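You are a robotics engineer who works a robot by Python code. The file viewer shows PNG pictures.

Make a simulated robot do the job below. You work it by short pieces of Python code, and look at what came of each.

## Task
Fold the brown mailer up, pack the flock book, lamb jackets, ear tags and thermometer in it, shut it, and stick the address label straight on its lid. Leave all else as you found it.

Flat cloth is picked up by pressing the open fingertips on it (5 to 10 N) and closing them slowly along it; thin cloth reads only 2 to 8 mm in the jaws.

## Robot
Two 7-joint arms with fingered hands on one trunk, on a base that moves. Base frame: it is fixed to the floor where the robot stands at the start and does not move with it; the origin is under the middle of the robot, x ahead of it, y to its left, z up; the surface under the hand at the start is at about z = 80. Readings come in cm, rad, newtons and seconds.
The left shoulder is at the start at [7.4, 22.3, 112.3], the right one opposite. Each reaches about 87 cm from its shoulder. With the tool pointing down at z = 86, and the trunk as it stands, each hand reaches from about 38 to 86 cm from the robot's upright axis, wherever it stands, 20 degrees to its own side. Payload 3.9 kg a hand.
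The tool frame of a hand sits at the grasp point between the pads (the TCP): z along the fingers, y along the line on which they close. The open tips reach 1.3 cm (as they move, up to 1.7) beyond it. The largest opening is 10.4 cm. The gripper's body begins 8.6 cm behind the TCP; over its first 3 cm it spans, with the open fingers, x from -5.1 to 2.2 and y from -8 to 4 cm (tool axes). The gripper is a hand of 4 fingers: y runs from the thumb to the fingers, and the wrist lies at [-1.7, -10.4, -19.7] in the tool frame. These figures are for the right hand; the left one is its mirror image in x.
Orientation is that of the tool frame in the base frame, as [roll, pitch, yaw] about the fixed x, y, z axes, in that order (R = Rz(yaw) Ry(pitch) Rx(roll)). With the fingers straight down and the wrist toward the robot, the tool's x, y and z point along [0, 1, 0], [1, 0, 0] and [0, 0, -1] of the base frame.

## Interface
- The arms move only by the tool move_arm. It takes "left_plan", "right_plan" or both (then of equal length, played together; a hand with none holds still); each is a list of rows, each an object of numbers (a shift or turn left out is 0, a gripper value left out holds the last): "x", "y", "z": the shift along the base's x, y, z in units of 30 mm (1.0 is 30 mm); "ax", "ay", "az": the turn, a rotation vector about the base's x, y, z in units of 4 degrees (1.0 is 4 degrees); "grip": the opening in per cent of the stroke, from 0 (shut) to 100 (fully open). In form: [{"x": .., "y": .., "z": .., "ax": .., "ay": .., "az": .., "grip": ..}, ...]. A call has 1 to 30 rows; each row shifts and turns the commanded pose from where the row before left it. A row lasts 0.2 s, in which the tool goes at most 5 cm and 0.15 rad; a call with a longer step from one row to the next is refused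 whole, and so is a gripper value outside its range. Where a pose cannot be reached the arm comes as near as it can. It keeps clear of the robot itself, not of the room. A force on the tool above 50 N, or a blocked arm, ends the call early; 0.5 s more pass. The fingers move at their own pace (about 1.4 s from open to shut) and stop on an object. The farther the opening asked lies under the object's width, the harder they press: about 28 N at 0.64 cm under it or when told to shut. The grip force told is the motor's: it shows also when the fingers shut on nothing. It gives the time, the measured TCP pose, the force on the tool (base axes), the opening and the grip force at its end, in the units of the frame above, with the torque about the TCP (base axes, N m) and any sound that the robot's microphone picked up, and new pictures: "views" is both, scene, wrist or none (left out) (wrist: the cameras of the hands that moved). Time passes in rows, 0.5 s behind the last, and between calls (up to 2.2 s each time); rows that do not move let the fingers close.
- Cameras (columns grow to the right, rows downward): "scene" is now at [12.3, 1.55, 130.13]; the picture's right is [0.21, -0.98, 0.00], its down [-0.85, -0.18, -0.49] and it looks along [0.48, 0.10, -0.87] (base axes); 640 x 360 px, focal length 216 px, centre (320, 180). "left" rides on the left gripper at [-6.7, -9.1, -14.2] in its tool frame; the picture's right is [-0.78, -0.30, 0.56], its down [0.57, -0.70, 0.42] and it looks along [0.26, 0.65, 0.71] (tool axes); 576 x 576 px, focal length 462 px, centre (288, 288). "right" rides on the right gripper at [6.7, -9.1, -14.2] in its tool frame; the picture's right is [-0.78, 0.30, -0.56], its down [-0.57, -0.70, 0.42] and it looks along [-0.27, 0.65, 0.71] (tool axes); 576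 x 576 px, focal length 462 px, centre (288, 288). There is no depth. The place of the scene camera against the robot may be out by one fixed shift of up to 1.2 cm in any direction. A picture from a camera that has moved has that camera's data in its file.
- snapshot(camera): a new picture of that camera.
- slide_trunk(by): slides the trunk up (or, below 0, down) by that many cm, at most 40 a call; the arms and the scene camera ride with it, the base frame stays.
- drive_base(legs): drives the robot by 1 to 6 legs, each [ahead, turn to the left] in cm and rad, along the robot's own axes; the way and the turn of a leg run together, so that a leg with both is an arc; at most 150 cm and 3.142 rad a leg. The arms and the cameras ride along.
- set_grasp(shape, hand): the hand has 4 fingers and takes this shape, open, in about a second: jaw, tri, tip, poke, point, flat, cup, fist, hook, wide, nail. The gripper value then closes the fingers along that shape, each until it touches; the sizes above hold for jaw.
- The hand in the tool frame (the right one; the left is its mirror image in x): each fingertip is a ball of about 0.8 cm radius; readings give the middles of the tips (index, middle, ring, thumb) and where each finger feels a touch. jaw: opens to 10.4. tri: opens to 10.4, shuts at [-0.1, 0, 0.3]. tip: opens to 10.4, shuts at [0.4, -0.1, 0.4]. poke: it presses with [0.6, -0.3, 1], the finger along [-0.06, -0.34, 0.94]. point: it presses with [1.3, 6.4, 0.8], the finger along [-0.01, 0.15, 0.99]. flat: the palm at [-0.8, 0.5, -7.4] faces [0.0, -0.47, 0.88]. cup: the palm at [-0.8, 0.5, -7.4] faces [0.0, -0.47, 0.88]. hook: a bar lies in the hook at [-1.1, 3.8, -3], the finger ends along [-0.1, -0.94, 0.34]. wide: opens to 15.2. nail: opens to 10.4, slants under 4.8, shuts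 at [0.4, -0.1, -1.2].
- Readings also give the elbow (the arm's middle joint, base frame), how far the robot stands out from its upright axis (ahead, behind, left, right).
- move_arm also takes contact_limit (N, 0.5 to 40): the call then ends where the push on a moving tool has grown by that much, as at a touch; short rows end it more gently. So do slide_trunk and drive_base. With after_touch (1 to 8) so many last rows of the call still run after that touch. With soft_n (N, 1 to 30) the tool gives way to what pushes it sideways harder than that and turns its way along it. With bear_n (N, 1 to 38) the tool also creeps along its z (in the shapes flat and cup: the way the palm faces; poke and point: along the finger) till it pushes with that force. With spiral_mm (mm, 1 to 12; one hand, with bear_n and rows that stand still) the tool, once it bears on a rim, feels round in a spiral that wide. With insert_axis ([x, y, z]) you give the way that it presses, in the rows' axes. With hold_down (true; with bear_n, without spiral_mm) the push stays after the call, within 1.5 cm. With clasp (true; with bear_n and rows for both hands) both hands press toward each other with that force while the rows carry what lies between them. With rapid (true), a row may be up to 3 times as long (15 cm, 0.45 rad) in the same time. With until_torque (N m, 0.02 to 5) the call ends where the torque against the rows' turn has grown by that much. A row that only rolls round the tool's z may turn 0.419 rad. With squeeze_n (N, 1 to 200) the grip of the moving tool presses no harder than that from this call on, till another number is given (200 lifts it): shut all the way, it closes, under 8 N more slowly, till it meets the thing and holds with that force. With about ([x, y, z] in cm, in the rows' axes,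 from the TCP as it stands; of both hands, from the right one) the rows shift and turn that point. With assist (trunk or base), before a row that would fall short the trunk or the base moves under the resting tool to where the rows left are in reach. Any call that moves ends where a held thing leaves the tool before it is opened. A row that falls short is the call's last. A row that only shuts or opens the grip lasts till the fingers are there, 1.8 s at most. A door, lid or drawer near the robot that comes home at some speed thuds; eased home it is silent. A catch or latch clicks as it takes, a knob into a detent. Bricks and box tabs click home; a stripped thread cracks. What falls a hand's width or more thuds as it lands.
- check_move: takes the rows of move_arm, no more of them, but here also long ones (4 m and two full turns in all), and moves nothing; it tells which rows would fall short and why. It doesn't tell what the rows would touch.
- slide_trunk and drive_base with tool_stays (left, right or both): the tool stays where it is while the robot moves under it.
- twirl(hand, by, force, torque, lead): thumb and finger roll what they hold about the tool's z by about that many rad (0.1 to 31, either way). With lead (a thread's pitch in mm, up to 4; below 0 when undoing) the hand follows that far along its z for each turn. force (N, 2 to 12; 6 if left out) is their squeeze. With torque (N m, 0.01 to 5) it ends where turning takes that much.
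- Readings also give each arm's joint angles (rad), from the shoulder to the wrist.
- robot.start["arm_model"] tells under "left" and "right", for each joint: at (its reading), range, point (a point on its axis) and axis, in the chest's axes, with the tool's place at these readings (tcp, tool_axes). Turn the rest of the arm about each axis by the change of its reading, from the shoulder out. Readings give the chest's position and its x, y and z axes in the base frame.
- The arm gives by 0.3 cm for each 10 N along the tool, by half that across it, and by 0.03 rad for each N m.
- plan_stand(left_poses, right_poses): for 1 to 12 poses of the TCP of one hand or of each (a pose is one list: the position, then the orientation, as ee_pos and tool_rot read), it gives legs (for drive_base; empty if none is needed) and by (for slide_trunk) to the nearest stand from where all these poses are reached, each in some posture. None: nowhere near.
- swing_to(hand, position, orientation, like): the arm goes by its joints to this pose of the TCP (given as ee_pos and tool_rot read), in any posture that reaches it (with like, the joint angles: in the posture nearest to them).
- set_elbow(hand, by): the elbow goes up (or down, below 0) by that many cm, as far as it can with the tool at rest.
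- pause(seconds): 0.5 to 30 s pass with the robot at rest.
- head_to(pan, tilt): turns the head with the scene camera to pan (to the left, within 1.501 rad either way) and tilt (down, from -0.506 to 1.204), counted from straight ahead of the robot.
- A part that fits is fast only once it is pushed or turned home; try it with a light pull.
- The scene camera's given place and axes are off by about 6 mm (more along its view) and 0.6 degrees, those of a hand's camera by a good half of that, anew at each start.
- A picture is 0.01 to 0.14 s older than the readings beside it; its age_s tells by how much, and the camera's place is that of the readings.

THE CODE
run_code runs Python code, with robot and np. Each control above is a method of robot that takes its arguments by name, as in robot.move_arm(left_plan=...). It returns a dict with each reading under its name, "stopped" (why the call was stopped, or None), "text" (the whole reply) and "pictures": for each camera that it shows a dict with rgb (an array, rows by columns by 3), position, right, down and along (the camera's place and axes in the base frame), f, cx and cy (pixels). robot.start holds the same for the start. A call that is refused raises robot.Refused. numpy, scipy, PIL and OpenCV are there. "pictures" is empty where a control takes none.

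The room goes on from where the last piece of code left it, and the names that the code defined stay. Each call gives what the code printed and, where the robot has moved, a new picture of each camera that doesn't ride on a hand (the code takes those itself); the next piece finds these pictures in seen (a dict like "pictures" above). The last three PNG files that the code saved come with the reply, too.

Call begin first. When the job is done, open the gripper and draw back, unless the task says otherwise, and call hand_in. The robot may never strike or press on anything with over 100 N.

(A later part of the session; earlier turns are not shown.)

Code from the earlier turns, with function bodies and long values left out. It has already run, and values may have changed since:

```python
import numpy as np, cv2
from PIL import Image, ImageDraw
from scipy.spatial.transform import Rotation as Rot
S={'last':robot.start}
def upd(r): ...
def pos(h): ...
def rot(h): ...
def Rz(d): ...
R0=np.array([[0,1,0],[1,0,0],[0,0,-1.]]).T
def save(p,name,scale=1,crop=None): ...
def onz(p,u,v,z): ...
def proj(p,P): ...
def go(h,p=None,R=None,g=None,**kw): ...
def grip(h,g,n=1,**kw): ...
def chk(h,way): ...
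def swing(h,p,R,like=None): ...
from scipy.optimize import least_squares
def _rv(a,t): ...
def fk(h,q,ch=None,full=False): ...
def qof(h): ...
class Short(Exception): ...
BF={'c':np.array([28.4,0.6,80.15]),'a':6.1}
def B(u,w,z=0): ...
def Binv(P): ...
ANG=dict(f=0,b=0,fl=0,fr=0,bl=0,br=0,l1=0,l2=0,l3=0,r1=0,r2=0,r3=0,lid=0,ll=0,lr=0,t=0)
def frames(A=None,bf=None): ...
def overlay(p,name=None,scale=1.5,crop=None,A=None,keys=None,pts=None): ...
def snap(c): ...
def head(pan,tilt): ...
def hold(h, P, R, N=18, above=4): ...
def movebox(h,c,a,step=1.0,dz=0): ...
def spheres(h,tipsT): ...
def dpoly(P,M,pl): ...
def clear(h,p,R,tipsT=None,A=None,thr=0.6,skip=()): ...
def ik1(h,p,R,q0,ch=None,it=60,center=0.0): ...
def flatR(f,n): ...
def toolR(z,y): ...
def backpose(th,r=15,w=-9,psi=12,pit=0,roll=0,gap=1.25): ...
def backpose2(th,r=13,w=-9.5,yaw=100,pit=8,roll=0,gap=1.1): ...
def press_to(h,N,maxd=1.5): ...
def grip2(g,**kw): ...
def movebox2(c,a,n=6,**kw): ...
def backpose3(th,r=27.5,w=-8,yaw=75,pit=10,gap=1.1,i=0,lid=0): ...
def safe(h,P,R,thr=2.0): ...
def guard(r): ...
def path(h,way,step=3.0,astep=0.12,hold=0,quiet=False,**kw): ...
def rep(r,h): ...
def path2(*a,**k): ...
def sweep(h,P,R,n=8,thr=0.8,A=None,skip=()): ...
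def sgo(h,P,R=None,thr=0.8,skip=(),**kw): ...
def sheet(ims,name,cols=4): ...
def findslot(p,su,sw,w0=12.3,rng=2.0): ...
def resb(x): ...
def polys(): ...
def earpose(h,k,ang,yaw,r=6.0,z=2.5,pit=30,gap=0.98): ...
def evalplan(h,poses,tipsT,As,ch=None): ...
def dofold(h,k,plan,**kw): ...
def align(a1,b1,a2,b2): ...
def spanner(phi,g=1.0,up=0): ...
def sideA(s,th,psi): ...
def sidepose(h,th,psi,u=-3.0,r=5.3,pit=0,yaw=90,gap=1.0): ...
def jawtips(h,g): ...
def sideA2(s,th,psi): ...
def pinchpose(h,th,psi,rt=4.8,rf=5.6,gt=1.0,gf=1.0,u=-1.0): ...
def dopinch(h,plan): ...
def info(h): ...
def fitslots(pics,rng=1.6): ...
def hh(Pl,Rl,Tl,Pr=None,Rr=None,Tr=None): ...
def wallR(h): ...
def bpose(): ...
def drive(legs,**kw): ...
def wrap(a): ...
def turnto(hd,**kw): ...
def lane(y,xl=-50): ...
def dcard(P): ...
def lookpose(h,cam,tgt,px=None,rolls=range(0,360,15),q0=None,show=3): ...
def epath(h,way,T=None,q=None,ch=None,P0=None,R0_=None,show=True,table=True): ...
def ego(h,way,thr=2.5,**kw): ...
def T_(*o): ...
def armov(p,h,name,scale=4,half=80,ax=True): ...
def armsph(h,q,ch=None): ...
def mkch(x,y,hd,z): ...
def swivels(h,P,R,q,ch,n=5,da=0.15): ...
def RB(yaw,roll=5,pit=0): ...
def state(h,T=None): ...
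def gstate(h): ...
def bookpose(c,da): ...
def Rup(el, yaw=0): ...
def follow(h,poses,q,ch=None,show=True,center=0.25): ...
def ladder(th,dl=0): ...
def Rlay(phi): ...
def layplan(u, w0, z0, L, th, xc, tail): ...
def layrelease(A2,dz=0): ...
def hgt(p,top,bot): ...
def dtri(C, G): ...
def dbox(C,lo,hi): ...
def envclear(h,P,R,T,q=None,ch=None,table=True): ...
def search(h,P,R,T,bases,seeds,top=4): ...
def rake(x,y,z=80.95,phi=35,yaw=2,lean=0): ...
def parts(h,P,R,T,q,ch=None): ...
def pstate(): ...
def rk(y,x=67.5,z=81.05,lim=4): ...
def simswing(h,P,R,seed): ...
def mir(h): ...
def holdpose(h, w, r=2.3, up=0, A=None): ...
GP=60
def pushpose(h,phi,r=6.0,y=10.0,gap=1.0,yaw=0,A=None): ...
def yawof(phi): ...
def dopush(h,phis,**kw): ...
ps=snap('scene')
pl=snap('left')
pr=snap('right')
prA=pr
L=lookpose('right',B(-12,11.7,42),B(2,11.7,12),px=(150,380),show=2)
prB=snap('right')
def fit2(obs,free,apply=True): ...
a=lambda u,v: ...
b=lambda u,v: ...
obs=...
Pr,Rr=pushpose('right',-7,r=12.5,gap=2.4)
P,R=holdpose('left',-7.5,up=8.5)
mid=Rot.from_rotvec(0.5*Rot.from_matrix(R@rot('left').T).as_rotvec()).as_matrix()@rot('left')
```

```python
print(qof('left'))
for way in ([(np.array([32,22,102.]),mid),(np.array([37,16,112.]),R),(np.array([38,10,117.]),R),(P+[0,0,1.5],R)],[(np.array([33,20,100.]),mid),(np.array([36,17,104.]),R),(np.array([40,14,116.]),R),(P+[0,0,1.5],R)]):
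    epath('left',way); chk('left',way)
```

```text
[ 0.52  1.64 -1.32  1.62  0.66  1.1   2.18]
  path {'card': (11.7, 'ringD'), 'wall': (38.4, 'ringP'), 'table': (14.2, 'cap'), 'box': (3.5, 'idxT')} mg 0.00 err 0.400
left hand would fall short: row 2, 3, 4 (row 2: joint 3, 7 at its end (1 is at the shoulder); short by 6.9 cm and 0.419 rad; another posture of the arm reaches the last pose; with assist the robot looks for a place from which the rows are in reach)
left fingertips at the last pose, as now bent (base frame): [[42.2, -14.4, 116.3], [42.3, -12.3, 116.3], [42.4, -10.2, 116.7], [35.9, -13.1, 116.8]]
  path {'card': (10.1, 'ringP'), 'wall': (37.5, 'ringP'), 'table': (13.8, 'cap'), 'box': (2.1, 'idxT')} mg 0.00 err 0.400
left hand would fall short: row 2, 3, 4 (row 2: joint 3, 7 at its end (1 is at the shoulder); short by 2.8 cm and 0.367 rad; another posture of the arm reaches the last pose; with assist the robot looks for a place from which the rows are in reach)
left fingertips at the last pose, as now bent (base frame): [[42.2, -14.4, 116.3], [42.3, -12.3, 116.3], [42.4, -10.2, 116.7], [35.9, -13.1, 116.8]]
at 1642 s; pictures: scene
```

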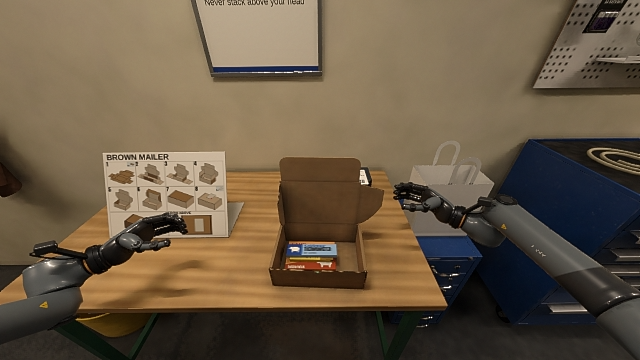

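```python
go('left',np.array([22,34,108.]),None,step=2); print(qof('left'))
ql=simswing('left',np.array([30,26,120.]),R,[1.0,0.9,-0.6,1.8,1.1,-1.4,0.8])
q0=qof('left')
for s in np.linspace(0,1,9):
    q=q0+(ql-q0)*s;Pq,Rq=fk('left',q);print(np.round(Pq),envclear('left',Pq,Rq,jawtips('left',45),q))
```

```text
L p [ 22.03  34.2  108.09] rpy [-144.5   89.8  125.5] F [-0.8, -0.2, 0.6] op 4.69 gf 0.0 mg 0.68  
[ 0.53  1.84 -1.28  1.66  0.66  1.2   2.32]
left [ 1.11  1.53 -0.59  1.94  1.5  -1.47  0.67] 0.000 {'card': (10.5, 'ringT'), 'wall': (37.2, 'idxD'), 'table': (19.6, 'cap'), 'box': (18.0, 'thT')}
[ 22.  34. 108.] {'card': (21.8, 'ringP'), 'wall': (55.7, 'ringP'), 'table': (19.6, 'cap'), 'box': (23.9, 'midT')}
[ 30.  34. 110.] {'card': (17.0, 'ringD'), 'wall': (48.9, 'ringP'), 'table': (21.3, 'cap'), 'box': (21.3, 'midT')}
[ 36.  33. 111.] {'card': (13.5, 'ringD'), 'wall': (43.4, 'ringD'), 'table': (24.6, 'cap'), 'box': (19.9, 'thT')}
[ 40.  33. 113.] {'card': (11.6, 'ringT'), 'wall': (39.9, 'ringD'), 'table': (29.0, 'cap'), 'box': (19.3, 'thT')}
[ 42.  32. 114.] {'card': (11.0, 'ringT'), 'wall': (38.0, 'idxD'), 'table': (32.3, 'ringT'), 'box': (19.1, 'thT')}
[ 42.  31. 116.] {'card': (12.0, 'ringT'), 'wall': (37.8, 'idxD'), 'table': (33.6, 'thT'), 'box': (18.6, 'thT')}
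[ 40.  29. 117.] {'card': (14.5, 'midT'), 'wall': (39.4, 'idxD'), 'table': (34.9, 'thT'), 'box': (18.2, 'thT')}
[ 36.  27. 118.] {'card': (18.4, 'midT'), 'wall': (42.9, 'idxP'), 'table': (36.6, 'thT'), 'box': (18.9, 'idxT')}
[ 30.  26. 120.] {'card': (23.4, 'ringD'), 'wall': (47.4, 'ringP'), 'table': (38.6, 'midT'), 'box': (19.3, 'idxT')}
at 1643 s; pictures: scene
```

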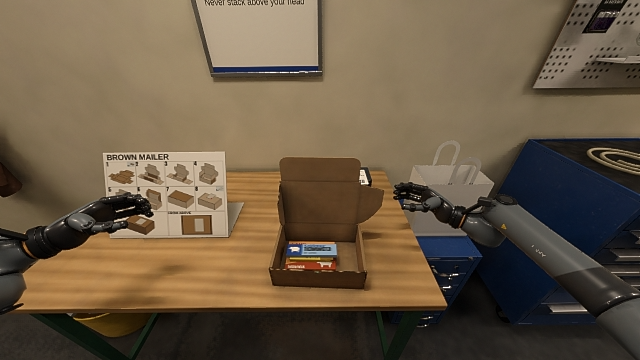

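```python
go('left',np.array([22,33,116.]),None,step=2)
ql=simswing('left',np.array([31,22,122.]),R,[1.0,0.9,-0.6,1.8,1.1,-1.4,0.8])
swing('left',np.array([31,22,122.]),R,like=ql); print(qof('left'))
P,R=holdpose('left',-7.5,up=8.5)
ego('left',[(np.array([36,0,118.]),R),(P+[0,0,1],R)],step=2); go('left',P,R,hold=2); print(qof('left'))
pl=snap('left'); overlay(pl,'/workdir/b.png',1.3)
ps=snap('scene'); overlay(ps,'/workdir/a.png',3,crop=(190,60,450,300))
```

```text
L p [ 21.89  33.07 115.85] rpy [-144.5   89.8  125.5] F [0.3, -0.2, 0.0] op 4.69 gf 0.1 mg 0.55  
left [ 1.35  1.44 -0.76  1.89  1.5  -1.53  0.74] 0.000 {'card': (14.1, 'ringT'), 'wall': (37.3, 'idxD'), 'table': (26.0, 'cap'), 'box': (17.5, 'idxT')}
L p [ 30.9   22.01 122.07] rpy [-177.2    0.1   87.5] F [-0.2, 0.1, -0.1] op 4.7 gf 0.0 mg 0.47  
[ 1.31  1.44 -0.72  1.89  1.49 -1.54  0.73]
  path {'card': (23.5, 'ringD'), 'wall': (38.4, 'ringP'), 'table': (35.0, 'midT'), 'box': (3.4, 'idxT')} mg 0.40 err 0.000
L p [ 39.35 -13.32 116.44] rpy [-176.8   -0.1   88.2] F [-0.1, 0.3, 0.6] op 4.7 gf 0.0 mg 0.47  
L p [ 39.05 -13.46 115.33] rpy [-177.2   -0.1   87.6] F [-0.15, -0.41, -0.06] op 4.7 gf 0.0 mg 0.48  
[ 1.68  0.43 -1.1   1.28  1.12 -1.53  1.11]
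at 1654 s; pictures: scene, b.png, a.png
```

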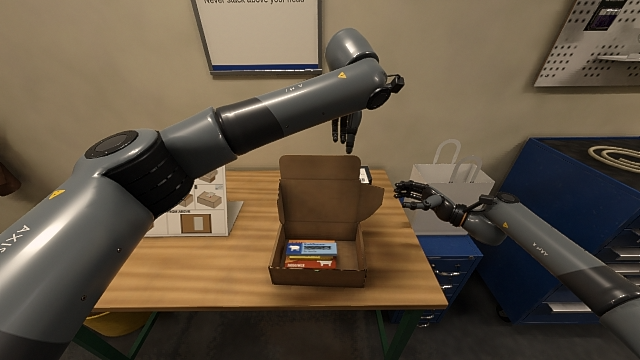

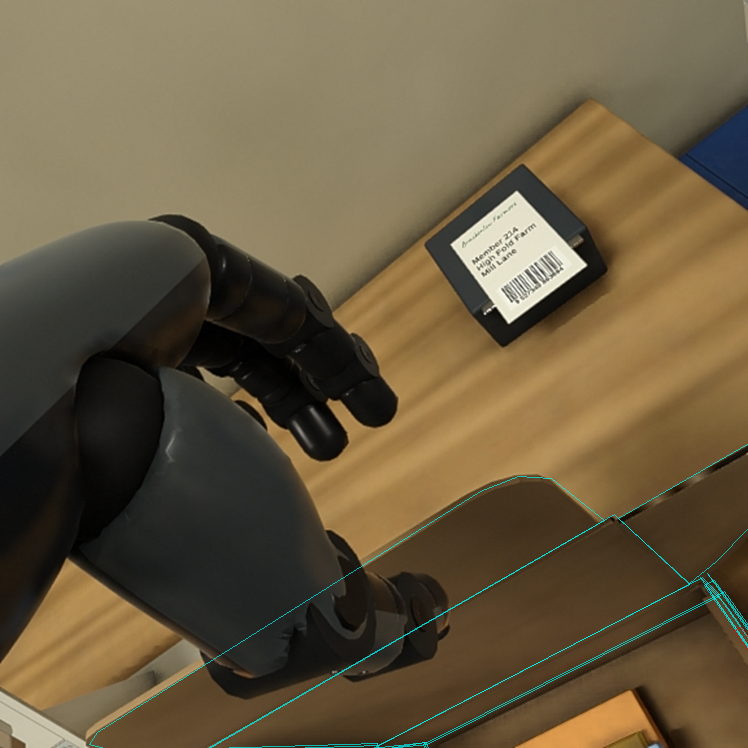

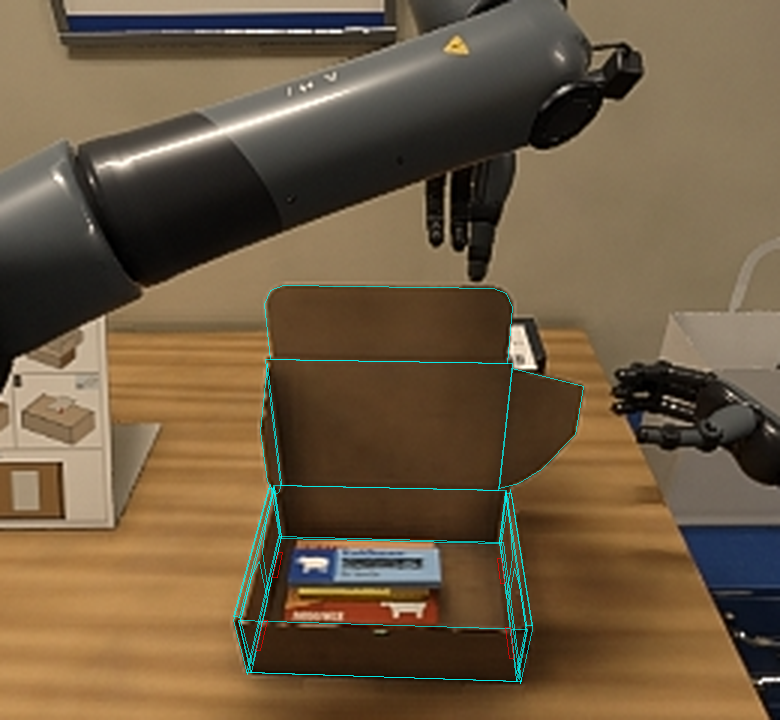

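```python
LBL=[pl]
P,R=holdpose('left',-7.5); go('left',P,R,step=1.0,contact_limit=3,hold=1)
grip('left',15,squeeze_n=25); grip('left',0,n=3,squeeze_n=25); gstate('left')
LBL.append(snap('left'))
r=upd(robot.set_elbow(hand='right',by=-6)); print(qof('right'),S['last']['right_elbow'])
Pr,Rr=pushpose('right',-7,gap=2.2); sgo('right',Pr,Rr,step=1.0,thr=0.3,contact_limit=3,hold=2); state('right')
dopush('right',[-7,5,17,29,41,53,65,78,90])
ANG['lr']=90
pr=snap('right'); overlay(pr,'/workdir/b.png',1.3)
pl=snap('left'); overlay(pl,'/workdir/c.png',1.3)
```

```text
L p [ 38.71 -13.34 106.72] rpy [-177.2   -0.1   87.6] F [-0.8, 0.2, -0.2] op 4.7 gf 0.0 mg 0.57  
L p [ 38.7  -13.35 106.73] rpy [-177.2   -0.1   87.6] F [-0.12, 0.11, 0.18] op 1.47 gf 0.1 mg 0.57  
L p [ 38.7  -13.36 106.7 ] rpy [-177.2   -0.3   87.6] F [-0.05, -0.05, 0.44] op 0.0 gf 25.5 mg 0.57 imrT 
  t 1659.9 F [-0.05, -0.05, 0.44] op 0.0 gf 25.5 None 
      tips [[0.57, 0.34], [0.69, 0.3], [0.75, 0.05], [-0.64, 0.18]] touch [[0.11, 0.28], [0.02, 0.34], [0.14, 0.04], [-0.18, 0.24]]
[ 0.31  0.8  -0.04  1.44  2.21 -0.87  0.23] [-8.57, -47.55, 99.66]
R p [ 36.78 -23.4   99.51] rpy [157.2 -89.6 110.6] F [-0.11, 0.23, 0.31] op 6.1 gf 0.1 mg 0.73  
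   q [ 0.28  0.78 -0.14  1.62  2.13 -0.68  0.32] {'card': (49.3, 'midT'), 'wall': (40.9, 'ringP'), 'table': (13.1, 'wrist'), 'box': (-0.1, 'ringT')}
-7 [ 10.51 -17.59  18.13] [0.45, 0.33, 0.0] [-0.01, 0.63, 0.38] [] None []
5 [  9.34 -17.74  18.41] [0.54, 0.34, 0.11] [-0.6, 0.67, 0.35] [1, 0, 0, 0] None []
17 [  8.07 -17.85  18.35] [1.24, 0.34, 0.25] [-0.93, 0.88, -0.09] [1, 0, 0, 0] None []
29 [  6.87 -17.28  18.33] [2.18, -1.24, -0.77] [-0.97, 1.1, 0.0] [1, 0, 0, 0] None []
41 [  5.7  -17.03  18.61] [2.38, -0.73, -0.62] [-1.73, 0.15, -0.13] [1, 0, 0, 0] None []
53 [  4.49 -16.13  18.48] [1.69, -1.28, 0.98] [-1.45, 0.47, 0.08] [1, 0, 0, 0] None []
65 [  4.   -15.02  18.46] [1.41, -1.59, 0.17] [-1.34, 1.62, -0.24] [1, 1, 0, 0] None []
78 [  3.11 -13.87  18.74] [1.16, -1.71, 0.14] [-0.8, 2.18, 0.11] [0, 1, 0, 0] None []
90 [  2.65 -12.69  18.61] [0.24, -1.55, 0.31] [-0.78, 1.61, 0.17] [0, 1, 0, 0] None []
at 1678 s; pictures: scene, b.png, c.png
```

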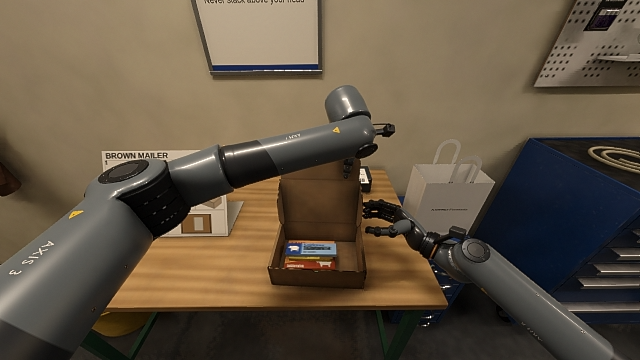

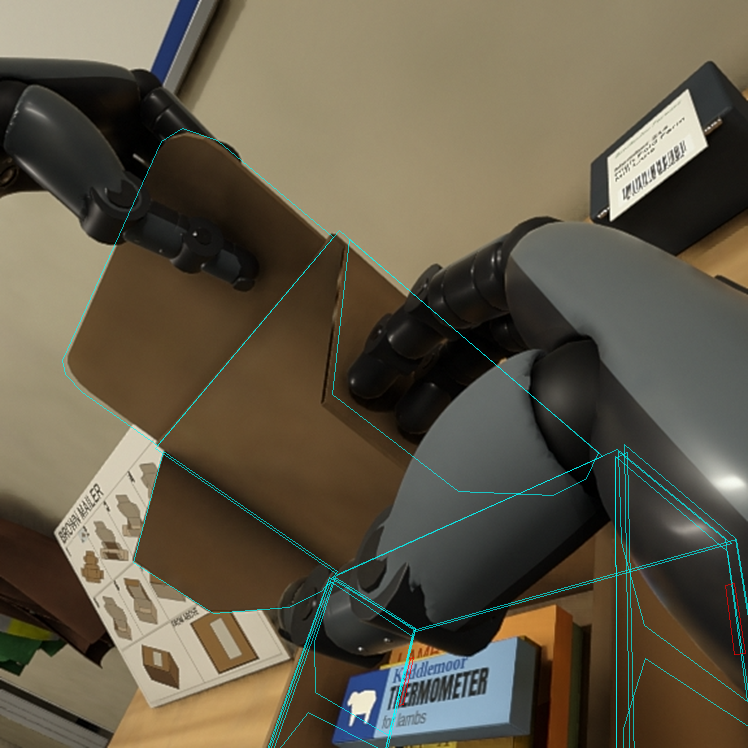

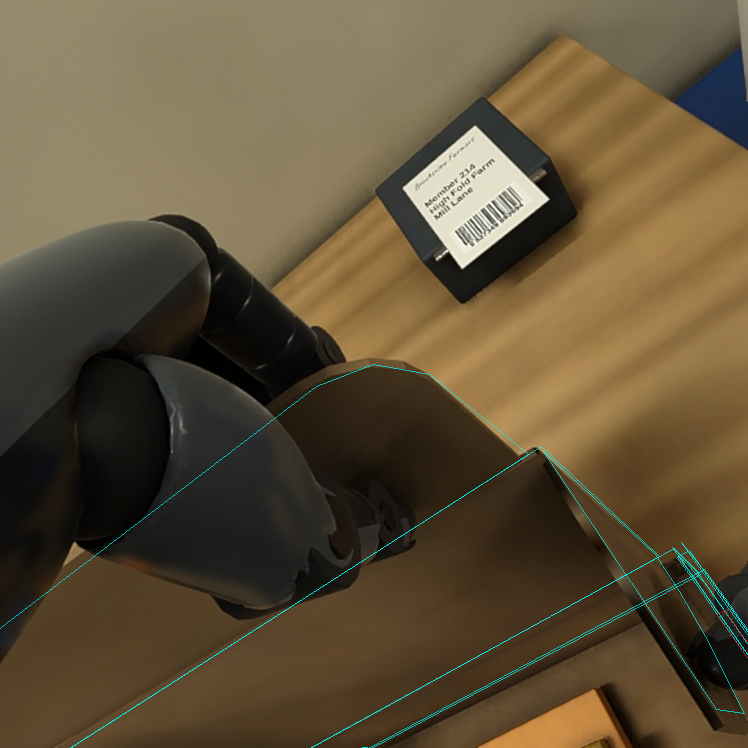

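```python
LBL.append(pr)
def yawof(phi): return float(np.interp(phi,[0,80,110,135],[0,0,3,6]))
dopush('right',[102,113,123,108,95,85,70,60]); print(qof('right'))
pl=snap('left')
ims=[overlay(pl,None,3,crop=(380,320,576,576),A={'lr':a},keys=['lr','lid']) for a in (82,90)]
Image.fromarray(np.hstack([np.array(i) for i in ims])).save('/workdir/c.png')
```

```text
102 [  2.66 -11.45  18.61] [0.17, -1.81, -0.12] [-0.7, 1.78, 0.04] [1, 1, 0, 0] None []
113 [  2.83 -10.27  18.47] [0.09, -1.54, -0.14] [0.05, 1.68, 0.31] [0, 1, 0, 0] None []
123 [ 3.09 -9.45 18.54] [-0.47, -1.56, -0.68] [0.53, 2.16, 0.04] [1, 0, 0, 0] None []
108 [  2.79 -10.65  18.7 ] [-0.32, -0.89, -0.1] [0.02, 2.0, 0.0] [1, 0, 0, 0] None []
95 [  2.75 -12.24  18.6 ] [-0.29, -0.43, -0.28] [-0.31, 1.13, -0.04] [0, 1, 0, 0] None []
85 [  2.89 -13.2   18.5 ] [-0.02, -0.21, 0.07] [-0.31, 1.16, 0.28] [] None []
70 [  3.44 -14.71  18.54] [0.08, 0.15, -0.16] [-0.41, 0.93, 0.22] [] None []
60 [  4.09 -15.49  18.58] [-0.1, 0.0, -0.02] [-0.18, 0.99, -0.28] [] None []
[ 0.03  0.85 -0.1   1.94  2.11 -0.56  0.39]
at 1690 s; pictures: scene, c.png
```

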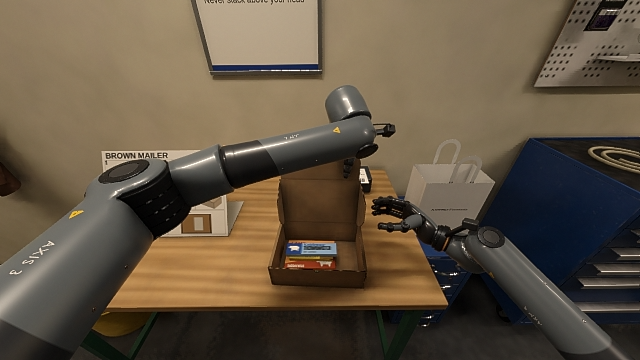

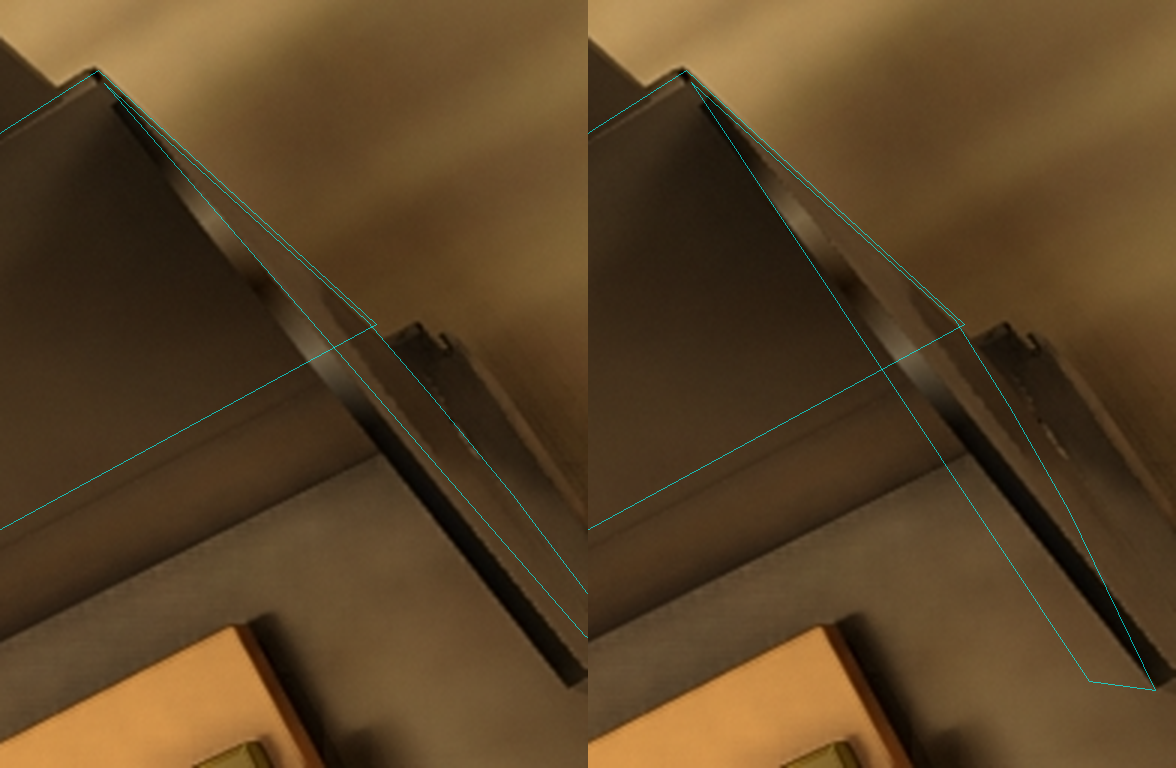

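```python
dopush('right',[85,105,118,126,105,85,60])
go('right',pos('right')+[0,-9,0],None,step=1.5); print(qof('right'))
try: grip('left',45,squeeze_n=200)
except Short: print('short',S['last']['stopped'])
go('left',pos('left')+[0.4,0,8],None,step=1.5)
go('left',np.array([31,-12,117.]),None,step=1.5)
ANG['lr']=88
L=lookpose('left',B(-12,-11.7,42),B(2,-11.7,12),px=(426,380),show=2)
sgo('left',L[0]+[0,0,3],L[1],step=2,thr=1.5)
sgo('left',L[0],L[1],step=2,hold=2,thr=1.5)
plB=snap('left'); overlay(plB,'/workdir/c.png',2.5,crop=(246,150,576,576)); save(plB,'/workdir/b.png',2.5,crop=(246,150,576,576))
ps=snap('scene')
```

```text
85 [  2.82 -13.43  18.64] [0.0, 0.04, -0.29] [-0.27, 0.73, 0.13] [] None []
105 [  2.56 -11.03  18.53] [0.2, -0.9, -0.31] [-0.16, 0.89, 0.11] [0, 1, 0, 0] None []
118 [ 3.23 -9.68 18.43] [-0.86, -1.02, 0.12] [0.33, 0.93, 0.14] [1, 0, 0, 0] None []
126 [ 3.15 -9.05 18.48] [-0.52, -1.09, -0.23] [-0.27, 1.15, -0.14] [1, 0, 0, 0] None []
105 [  2.66 -11.13  18.66] [0.36, -0.41, 0.06] [0.34, 1.09, 0.22] [0, 1, 0, 0] None []
85 [  2.85 -13.38  18.67] [0.06, -0.18, 0.05] [0.1, 0.9, 0.03] [] None []
60 [  4.16 -15.59  18.56] [-0.08, 0.04, -0.25] [-0.41, 1.1, -0.22] [] None []
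R p [ 29.39 -30.33  99.68] rpy [-90.7 -89.9  -1.5] F [0.2, 0.0, 0.0] op 6.21 gf 0.1 mg 0.64  
[-0.    0.83  0.1   1.77  2.22 -0.81  0.29]
L p [ 38.7  -13.35 106.74] rpy [-177.3   -0.2   87.7] F [-0.14, 0.36, -0.41] op 4.6 gf 0.0 mg 0.57  
L p [ 39.02 -13.52 115.  ] rpy [-176.7    0.    87.7] F [-0.1, 0.0, 0.4] op 4.63 gf 0.0 mg 0.48  
L p [ 31.03 -12.02 116.85] rpy [-177.2    0.1   87.7] F [0.1, 0.5, 0.5] op 4.63 gf 0.0 mg 0.33  
1.72 [ 27.34 -12.87 107.57] [178.52   5.96  82.48] [ 1.59  0.78 -1.31  2.02  1.04 -1.34  1.56] {'card': (40.8, 'ringD'), 'wall': (50.2, 'ringP'), 'table': (26.3, 'midT'), 'box': (5.0, 'ringP')}
1.68 [ 26.26 -12.24 107.06] [178.69  12.28  96.11] [ 1.59  0.8  -1.34  2.1   1.   -1.41  1.88] {'card': (39.7, 'ringP'), 'wall': (51.8, 'idxP'), 'table': (25.4, 'ringT'), 'box': (6.6, 'idxP')}
L p [ 27.4  -12.82 110.51] rpy [178.8   6.   82.4] F [-0.7, -0.2, -0.5] op 4.63 gf 0.1 mg 0.48  
L p [ 27.33 -12.8  107.55] rpy [178.5   6.   82.4] F [0.42, 0.16, -0.18] op 4.63 gf 0.1 mg 0.51
at 1711 s; pictures: scene, c.png, b.png
```

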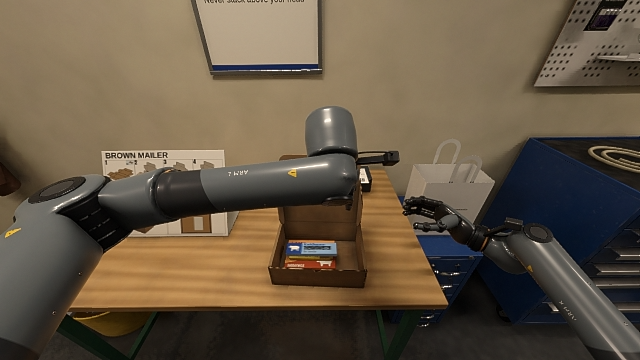

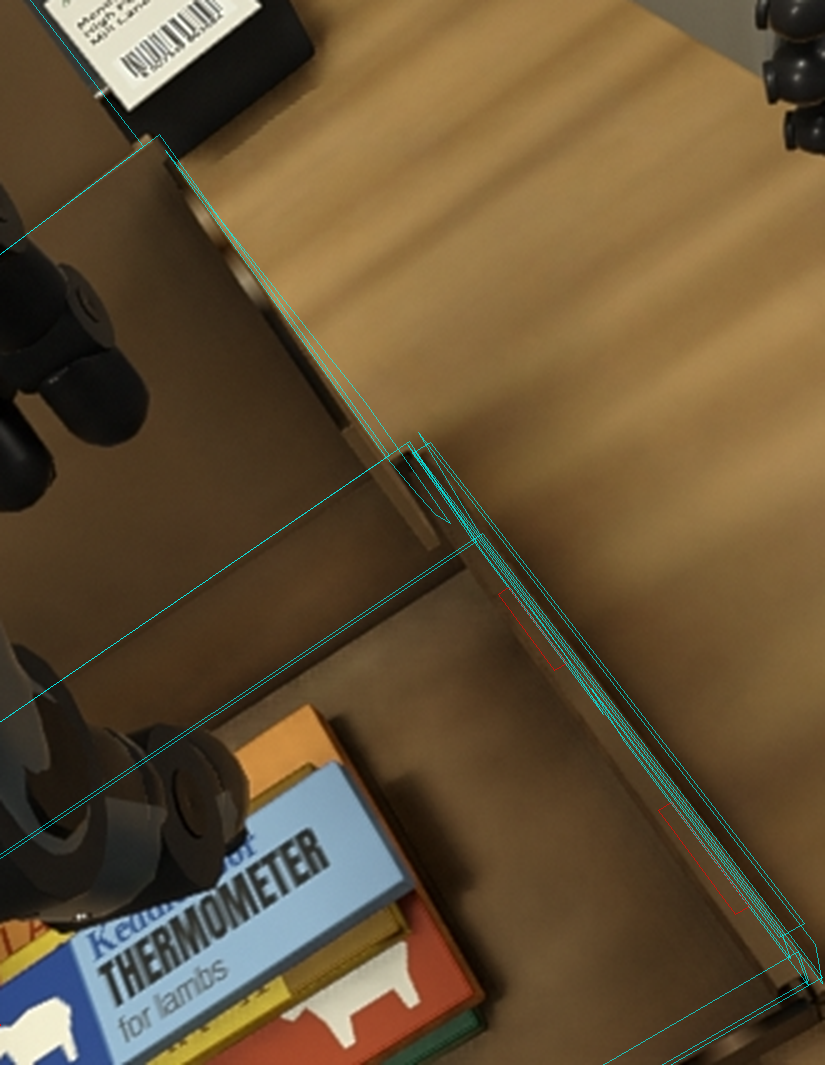

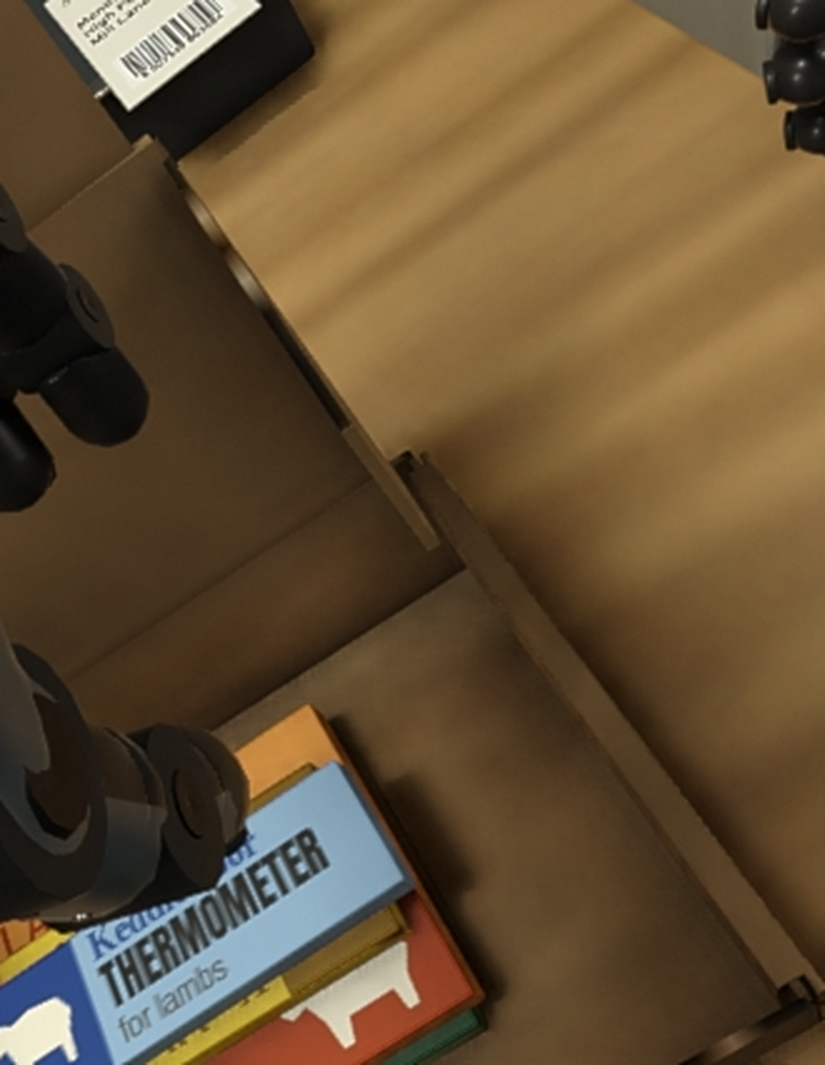

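```python
L=lookpose('left',B(-14,14,42),B(0,10,8),px=(440,400),show=2)
sgo('left',pos('left')+[0,0,3],None,step=2,thr=1.5)
sgo('left',L[0],L[1],step=2,hold=2,thr=1.5)
plC=snap('left'); save(plC,'/workdir/b.png',2.5,crop=(246,150,576,576))
ps=snap('scene'); save(ps,'/workdir/a.png',6,crop=(250,180,390,300))
```

```text
1.48 [ 27.09   4.   108.44] [-168.4   -13.68    5.98] [ 1.39  1.2  -1.02  2.05  1.7  -1.22 -0.35] {'card': (30.9, 'thT'), 'wall': (52.4, 'ringD'), 'table': (26.4, 'idxT'), 'box': (7.2, 'ringD')}
1.44 [ 26.2    2.85 108.23] [-162.56  -15.36   -9.28] [ 1.45  1.16 -1.07  2.04  1.75 -1.26 -0.56] {'card': (31.7, 'thT'), 'wall': (54.1, 'ringT'), 'table': (25.9, 'idxT'), 'box': (8.9, 'ringT')}
L p [ 27.35 -12.88 110.64] rpy [178.5   6.   82.4] F [0.0, 0.1, 0.6] op 4.63 gf 0.1 mg 0.47  
L p [ 27.25   3.97 108.52] rpy [-168.4  -13.6    5.9] F [0.2, 0.0, -0.21] op 4.63 gf 0.1 mg 0.47
at 1715 s; pictures: scene, b.png, a.png
```

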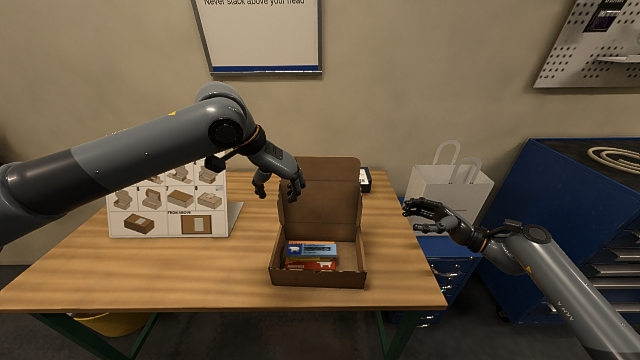

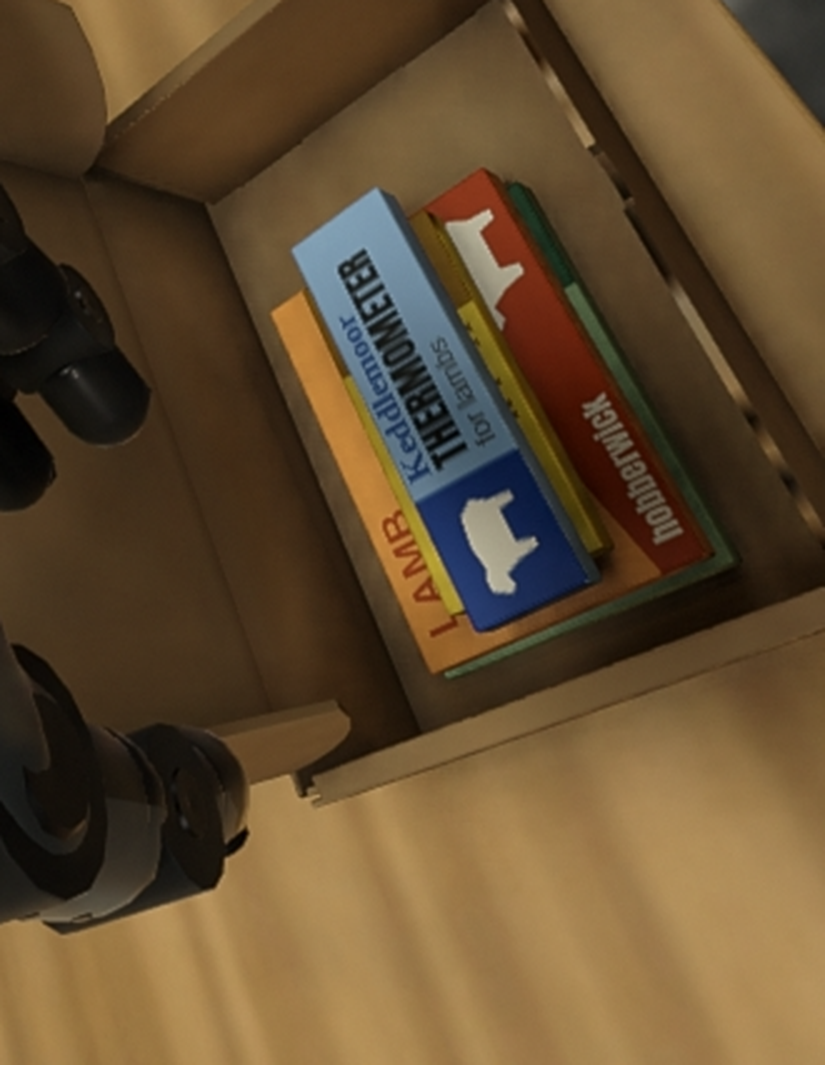

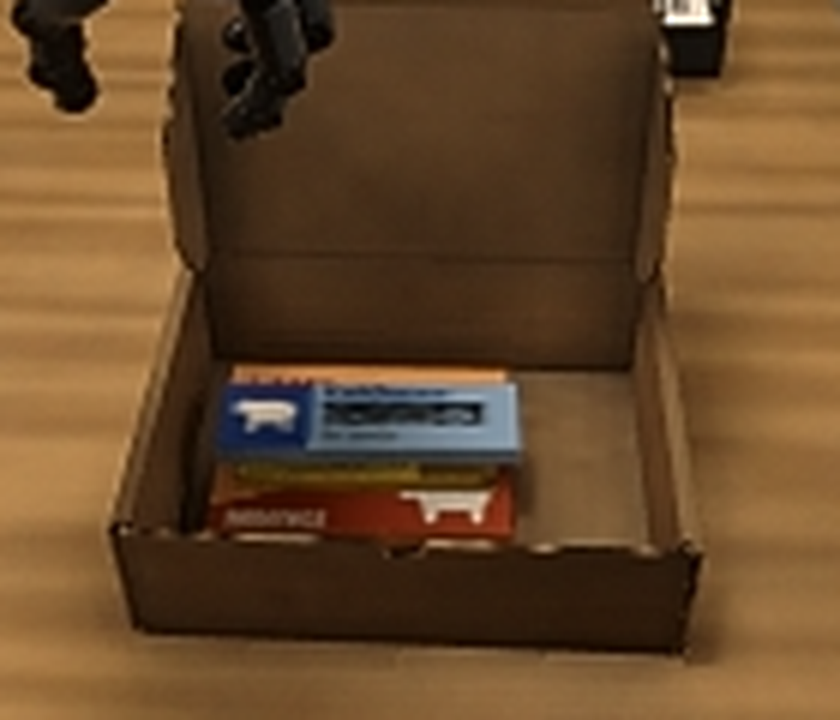

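```python
a=lambda u,v:(plB,u/2.5+246,v/2.5+150);b=lambda u,v:(plC,u/2.5+246,v/2.5+150);c=lambda u,v:(ps,u/6+250,v/6+180)
obs=[(*a(466,570),'base',(8,-12.04,0.15)),(*a(425,455),'base',(8.15,-12.85,8.4)),(*a(812,992),'base',(-8.3,-12.85,8.4)),(*a(152,138),'lid',(15.85,-11.6,0)),(*a(345,428),'lr',(7.3,13,0)),(*a(434,546),'lr',(7.3,7,0)),
(*b(208,205),'base',(8,-12.04,0.15)),(*b(318,806),'base',(8.15,12.85,8.4)),(*b(618,205),'f',(8.3,0,0)),(*c(133,632),'base',(-8.3,13,0)),(*c(684,652),'base',(-8.3,-13,0))]
fit2(obs,['cx','cy','a','lid','lr'])
overlay(plC,'/workdir/b.png',1.3); overlay(ps,'/workdir/a.png',6,crop=(250,140,390,300))
```

```text
{'cx': 29.48, 'cy': -5.05, 'a': -4.01, 'lid': -3.37, 'lr': 89.99} res [ 1.5 -1.9 -0.8 -0.1 -1.9  1.2 -0.6  3.8 -1.4 -2.4  1.   1.9  1.7  1.3 -3.5  0.3 -2.5 -6.7 -2.9 -0.  -2.3  2.5]
at 1715 s; pictures: b.png, a.png
```

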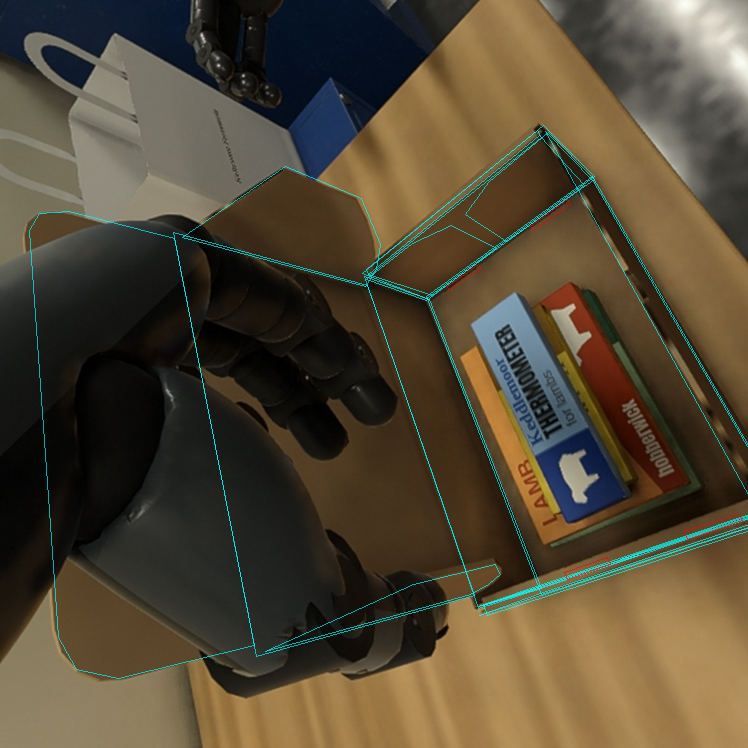

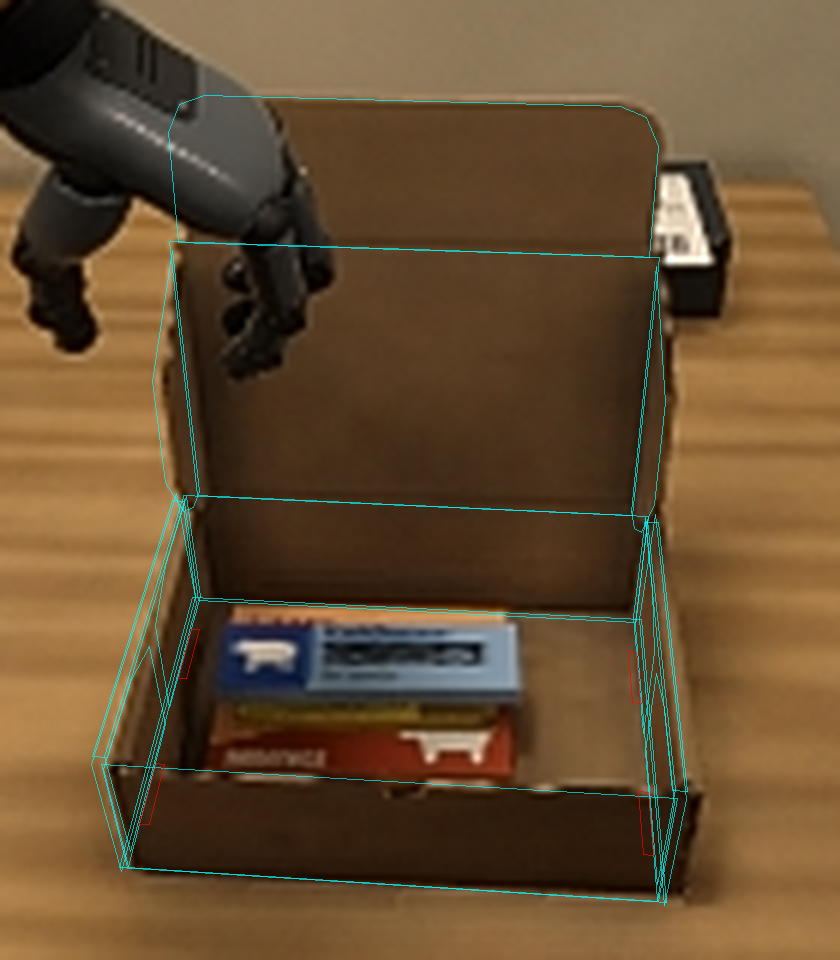

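```python
BF['c'][:2]=[29.5,-5.3];BF['a']=-3.2;ANG.update(lid=-3,lr=91,ll=94)
def tuckpose(h,beta,t,r=5.0,w=-0.4,up=0,slip=0):
    # beta: lid angle from upright
    A={'lid':beta+1,'t':t};P,R=holdpose(h,w,r=r,up=up,A=A)
    if slip:
        ax=Rz(BF['a'])[:,1];Rs=_rv(ax,np.radians(slip));c=P+R@np.array([0,0,0.35]);R=Rs@R;P=c-R@np.array([0,0,0.35])
    return P,R
LP=[(-4,0),(-2,14),(8,20),(18,20),(28,20),(38,18),(48,15),(58,12),(68,10),(78,8)]
TP=[(60,5),(45,3),(30,2),(15,5),(12,25),(10,45),(10,60),(10,75),(10,88),(10,96)]
for b in [None,mkch(-35,-5.3,0,118),mkch(-35,-5.3,0,112)]:
    q=np.array([1.6,0.6,-1.1,1.4,1.1,-1.5,1.1]);print('base',None if b is None else b[0]);Pa,Ra=tuckpose('left',-4,0,up=5);q,e=ik1('left',Pa,Ra,q,b,center=0.3)
    for be,t in LP+TP:
        P,R=tuckpose('left',be,t);mm,me,q=follow('left',[(Pa,Ra),(P,R)],q,b,show=False,center=0.1);Pa,Ra=P,R
        if (be,t) in (LP[0],LP[4],LP[7],LP[-1],TP[3],TP[6],TP[-1]):
            ec=envclear('left',P,R,jawtips('left',0),q,b)
            print('  ',be,t,np.round(Binv(P),1),q,'%.2f %.3f'%(mm,me),ec['table'],clear('left',P,R,jawtips('left',0),{'lid':be+1,'t':t},thr=1.0,skip=('t',)))
```

```text
base None
   -4 0 [ 9.8 -0.4 29.4] [ 1.69  0.71 -1.37  1.54  1.27 -1.3   1.18] 0.64 0.000 (28.3, 'midT') 
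   28 20 [-3.1 -0.4 25.9] [ 1.36  0.89 -1.69  2.29 -0.22 -1.63  1.94] 0.23 0.000 (23.5, 'cap') 
   58 12 [-10.2  -0.4  18.5] [ 0.8   0.71 -1.68  2.04 -1.12 -1.71  1.87] 0.30 0.000 (15.0, 'cap') 
   78 8 [-12.5  -0.4  12. ] [ 0.49  0.58 -1.54  1.64 -1.62 -1.66  2.07] 0.34 0.000 (8.8, 'thP') 
   15 5 [ 2.4 -0.4 28.6] [ 0.76  0.18 -0.63  1.97 -0.07 -1.7   0.79] 0.31 0.000 (17.7, 'upper') 
   10 60 [ 0.5 -0.4 25.7] [ 0.38  0.45 -0.92  1.9  -1.25 -1.01  1.57] 0.49 0.000 (13.2, 'cap') 
   10 96 [ 0.4 -0.4 22.4] [ 0.53  0.42 -1.04  1.35 -1.97 -1.4   2.32] 0.60 0.000 (0.0, 'cap') cam/f:0.7
base [-35.   -5.3 118. ]
   -4 0 [ 9.8 -0.4 29.4] [ 1.66  0.47 -1.27  1.04  1.24 -1.28  0.9 ] 0.67 0.000 (28.3, 'midT') 
   28 20 [-3.1 -0.4 25.9] [ 1.27  0.86 -1.53  2.06 -0.21 -1.41  1.85] 0.45 0.000 (23.3, 'cap') 
   58 12 [-10.2  -0.4  18.5] [ 0.86  0.72 -1.58  1.89 -1.01 -1.56  1.96] 0.45 0.000 (15.1, 'cap') 
   78 8 [-12.5  -0.4  12. ] [ 0.62  0.56 -1.5   1.51 -1.49 -1.6   2.17] 0.41 0.000 (8.8, 'thP') 
   15 5 [ 2.4 -0.4 28.6] [ 0.98  0.39 -0.73  1.74  0.2  -1.51  0.96] 0.50 0.000 (24.7, 'upper') 
   10 60 [ 0.5 -0.4 25.7] [ 0.64  0.51 -0.98  1.69 -1.09 -1.04  1.73] 0.70 0.000 (13.2, 'cap') 
   10 96 [ 0.4 -0.4 22.4] [ 0.74  0.36 -1.1   1.05 -1.83 -1.44  2.45] 0.55 0.000 (0.4, 'cap') cam/f:0.7
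base [-35.   -5.3 112. ]
   -4 0 [ 9.8 -0.4 29.4] [ 1.77  0.44 -1.24  0.92  1.3  -1.35  0.82] 0.62 0.000 (28.3, 'midT') 
   28 20 [-3.1 -0.4 25.9] [ 1.41  0.92 -1.5   2.13 -0.05 -1.42  1.81] 0.39 0.000 (23.3, 'cap') 
   58 12 [-10.2  -0.4  18.5] [ 1.    0.79 -1.59  2.04 -0.87 -1.6   1.9 ] 0.39 0.000 (15.0, 'cap') 
   78 8 [-12.5  -0.4  12. ] [ 0.72  0.65 -1.52  1.7  -1.39 -1.61  2.06] 0.40 0.000 (8.8, 'thP') 
   15 5 [ 2.4 -0.4 28.6] [ 1.12  0.42 -0.69  1.73  0.31 -1.59  0.95] 0.42 0.000 (22.0, 'upper') 
   10 60 [ 0.5 -0.4 25.7] [ 0.75  0.56 -0.98  1.79 -0.92 -1.09  1.61] 0.63 0.000 (13.2, 'cap') 
   10 96 [ 0.4 -0.4 22.4] [ 0.78  0.45 -1.09  1.24 -1.75 -1.36  2.34] 0.65 0.000 (0.1, 'cap') cam/f:0.7
at 1715 s; pictures: none, as the robot has not moved
```

```python
drive([[-34-bpose()[0],0]])
go('right',pos('right')+[6,-3,0],None,step=2)
P,R=tuckpose('left',-4,0,up=5.8)
sgo('left',np.array([29,-2,117.]),Rz(-20)@R0,step=2,thr=1.5)
sgo('left',P,R,step=1.5,hold=2,thr=1.0); print(qof('left'))
pl=snap('left'); overlay(pl,'/workdir/b.png',1.3)
P,R=tuckpose('left',-4,0); go('left',P,R,step=1.0,contact_limit=3,hold=1)
grip('left',15,squeeze_n=25); grip('left',0,n=3,squeeze_n=25); gstate('left')
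pr=snap('right'); overlay(pr,'/workdir/c.png',1.3)
```

```text
base [-33.39  -5.5    0.  ] None []
R p [ 29.08 -33.35  99.55] rpy [-103.7  -89.8   11.6] F [-0.3, 0.3, 0.8] op 6.21 gf 0.2 mg 0.67  
L p [ 28.97  -1.88 116.98] rpy [-180.    -0.3   70. ] F [-0.6, 1.0, 0.6] op 4.63 gf 0.1 mg 0.60  
L p [ 39.46  -6.58 115.33] rpy [-175.8    0.1   87.2] F [0.1, 0.17, 0.21] op 4.63 gf 0.0 mg 0.60  
[ 1.68  0.45 -1.11  1.02  1.17 -1.41  0.85]
L p [ 39.39  -6.05 109.63] rpy [-176.4    0.    86.5] F [1.2, -0.6, -0.5] op 4.63 gf 0.1 mg 0.67  
L p [ 39.37  -6.05 109.66] rpy [-176.4    0.    86.5] F [0.17, -0.05, -0.08] op 1.36 gf 0.1 mg 0.67  
L p [ 39.51  -5.92 109.62] rpy [-176.4    0.    86.3] F [-0.22, 0.06, 0.05] op 0.01 gf 25.0 mg 0.67 imrT 
  t 1729.7 F [-0.22, 0.06, 0.05] op 0.01 gf 25.0 None 
      tips [[0.59, 0.22], [0.7, 0.33], [0.58, 0.08], [-0.71, 0.22]] touch [[0.13, 0.28], [0.05, 0.29], [0.07, 0.1], [-0.16, 0.12]]
at 1730 s; pictures: scene, b.png, c.png
```

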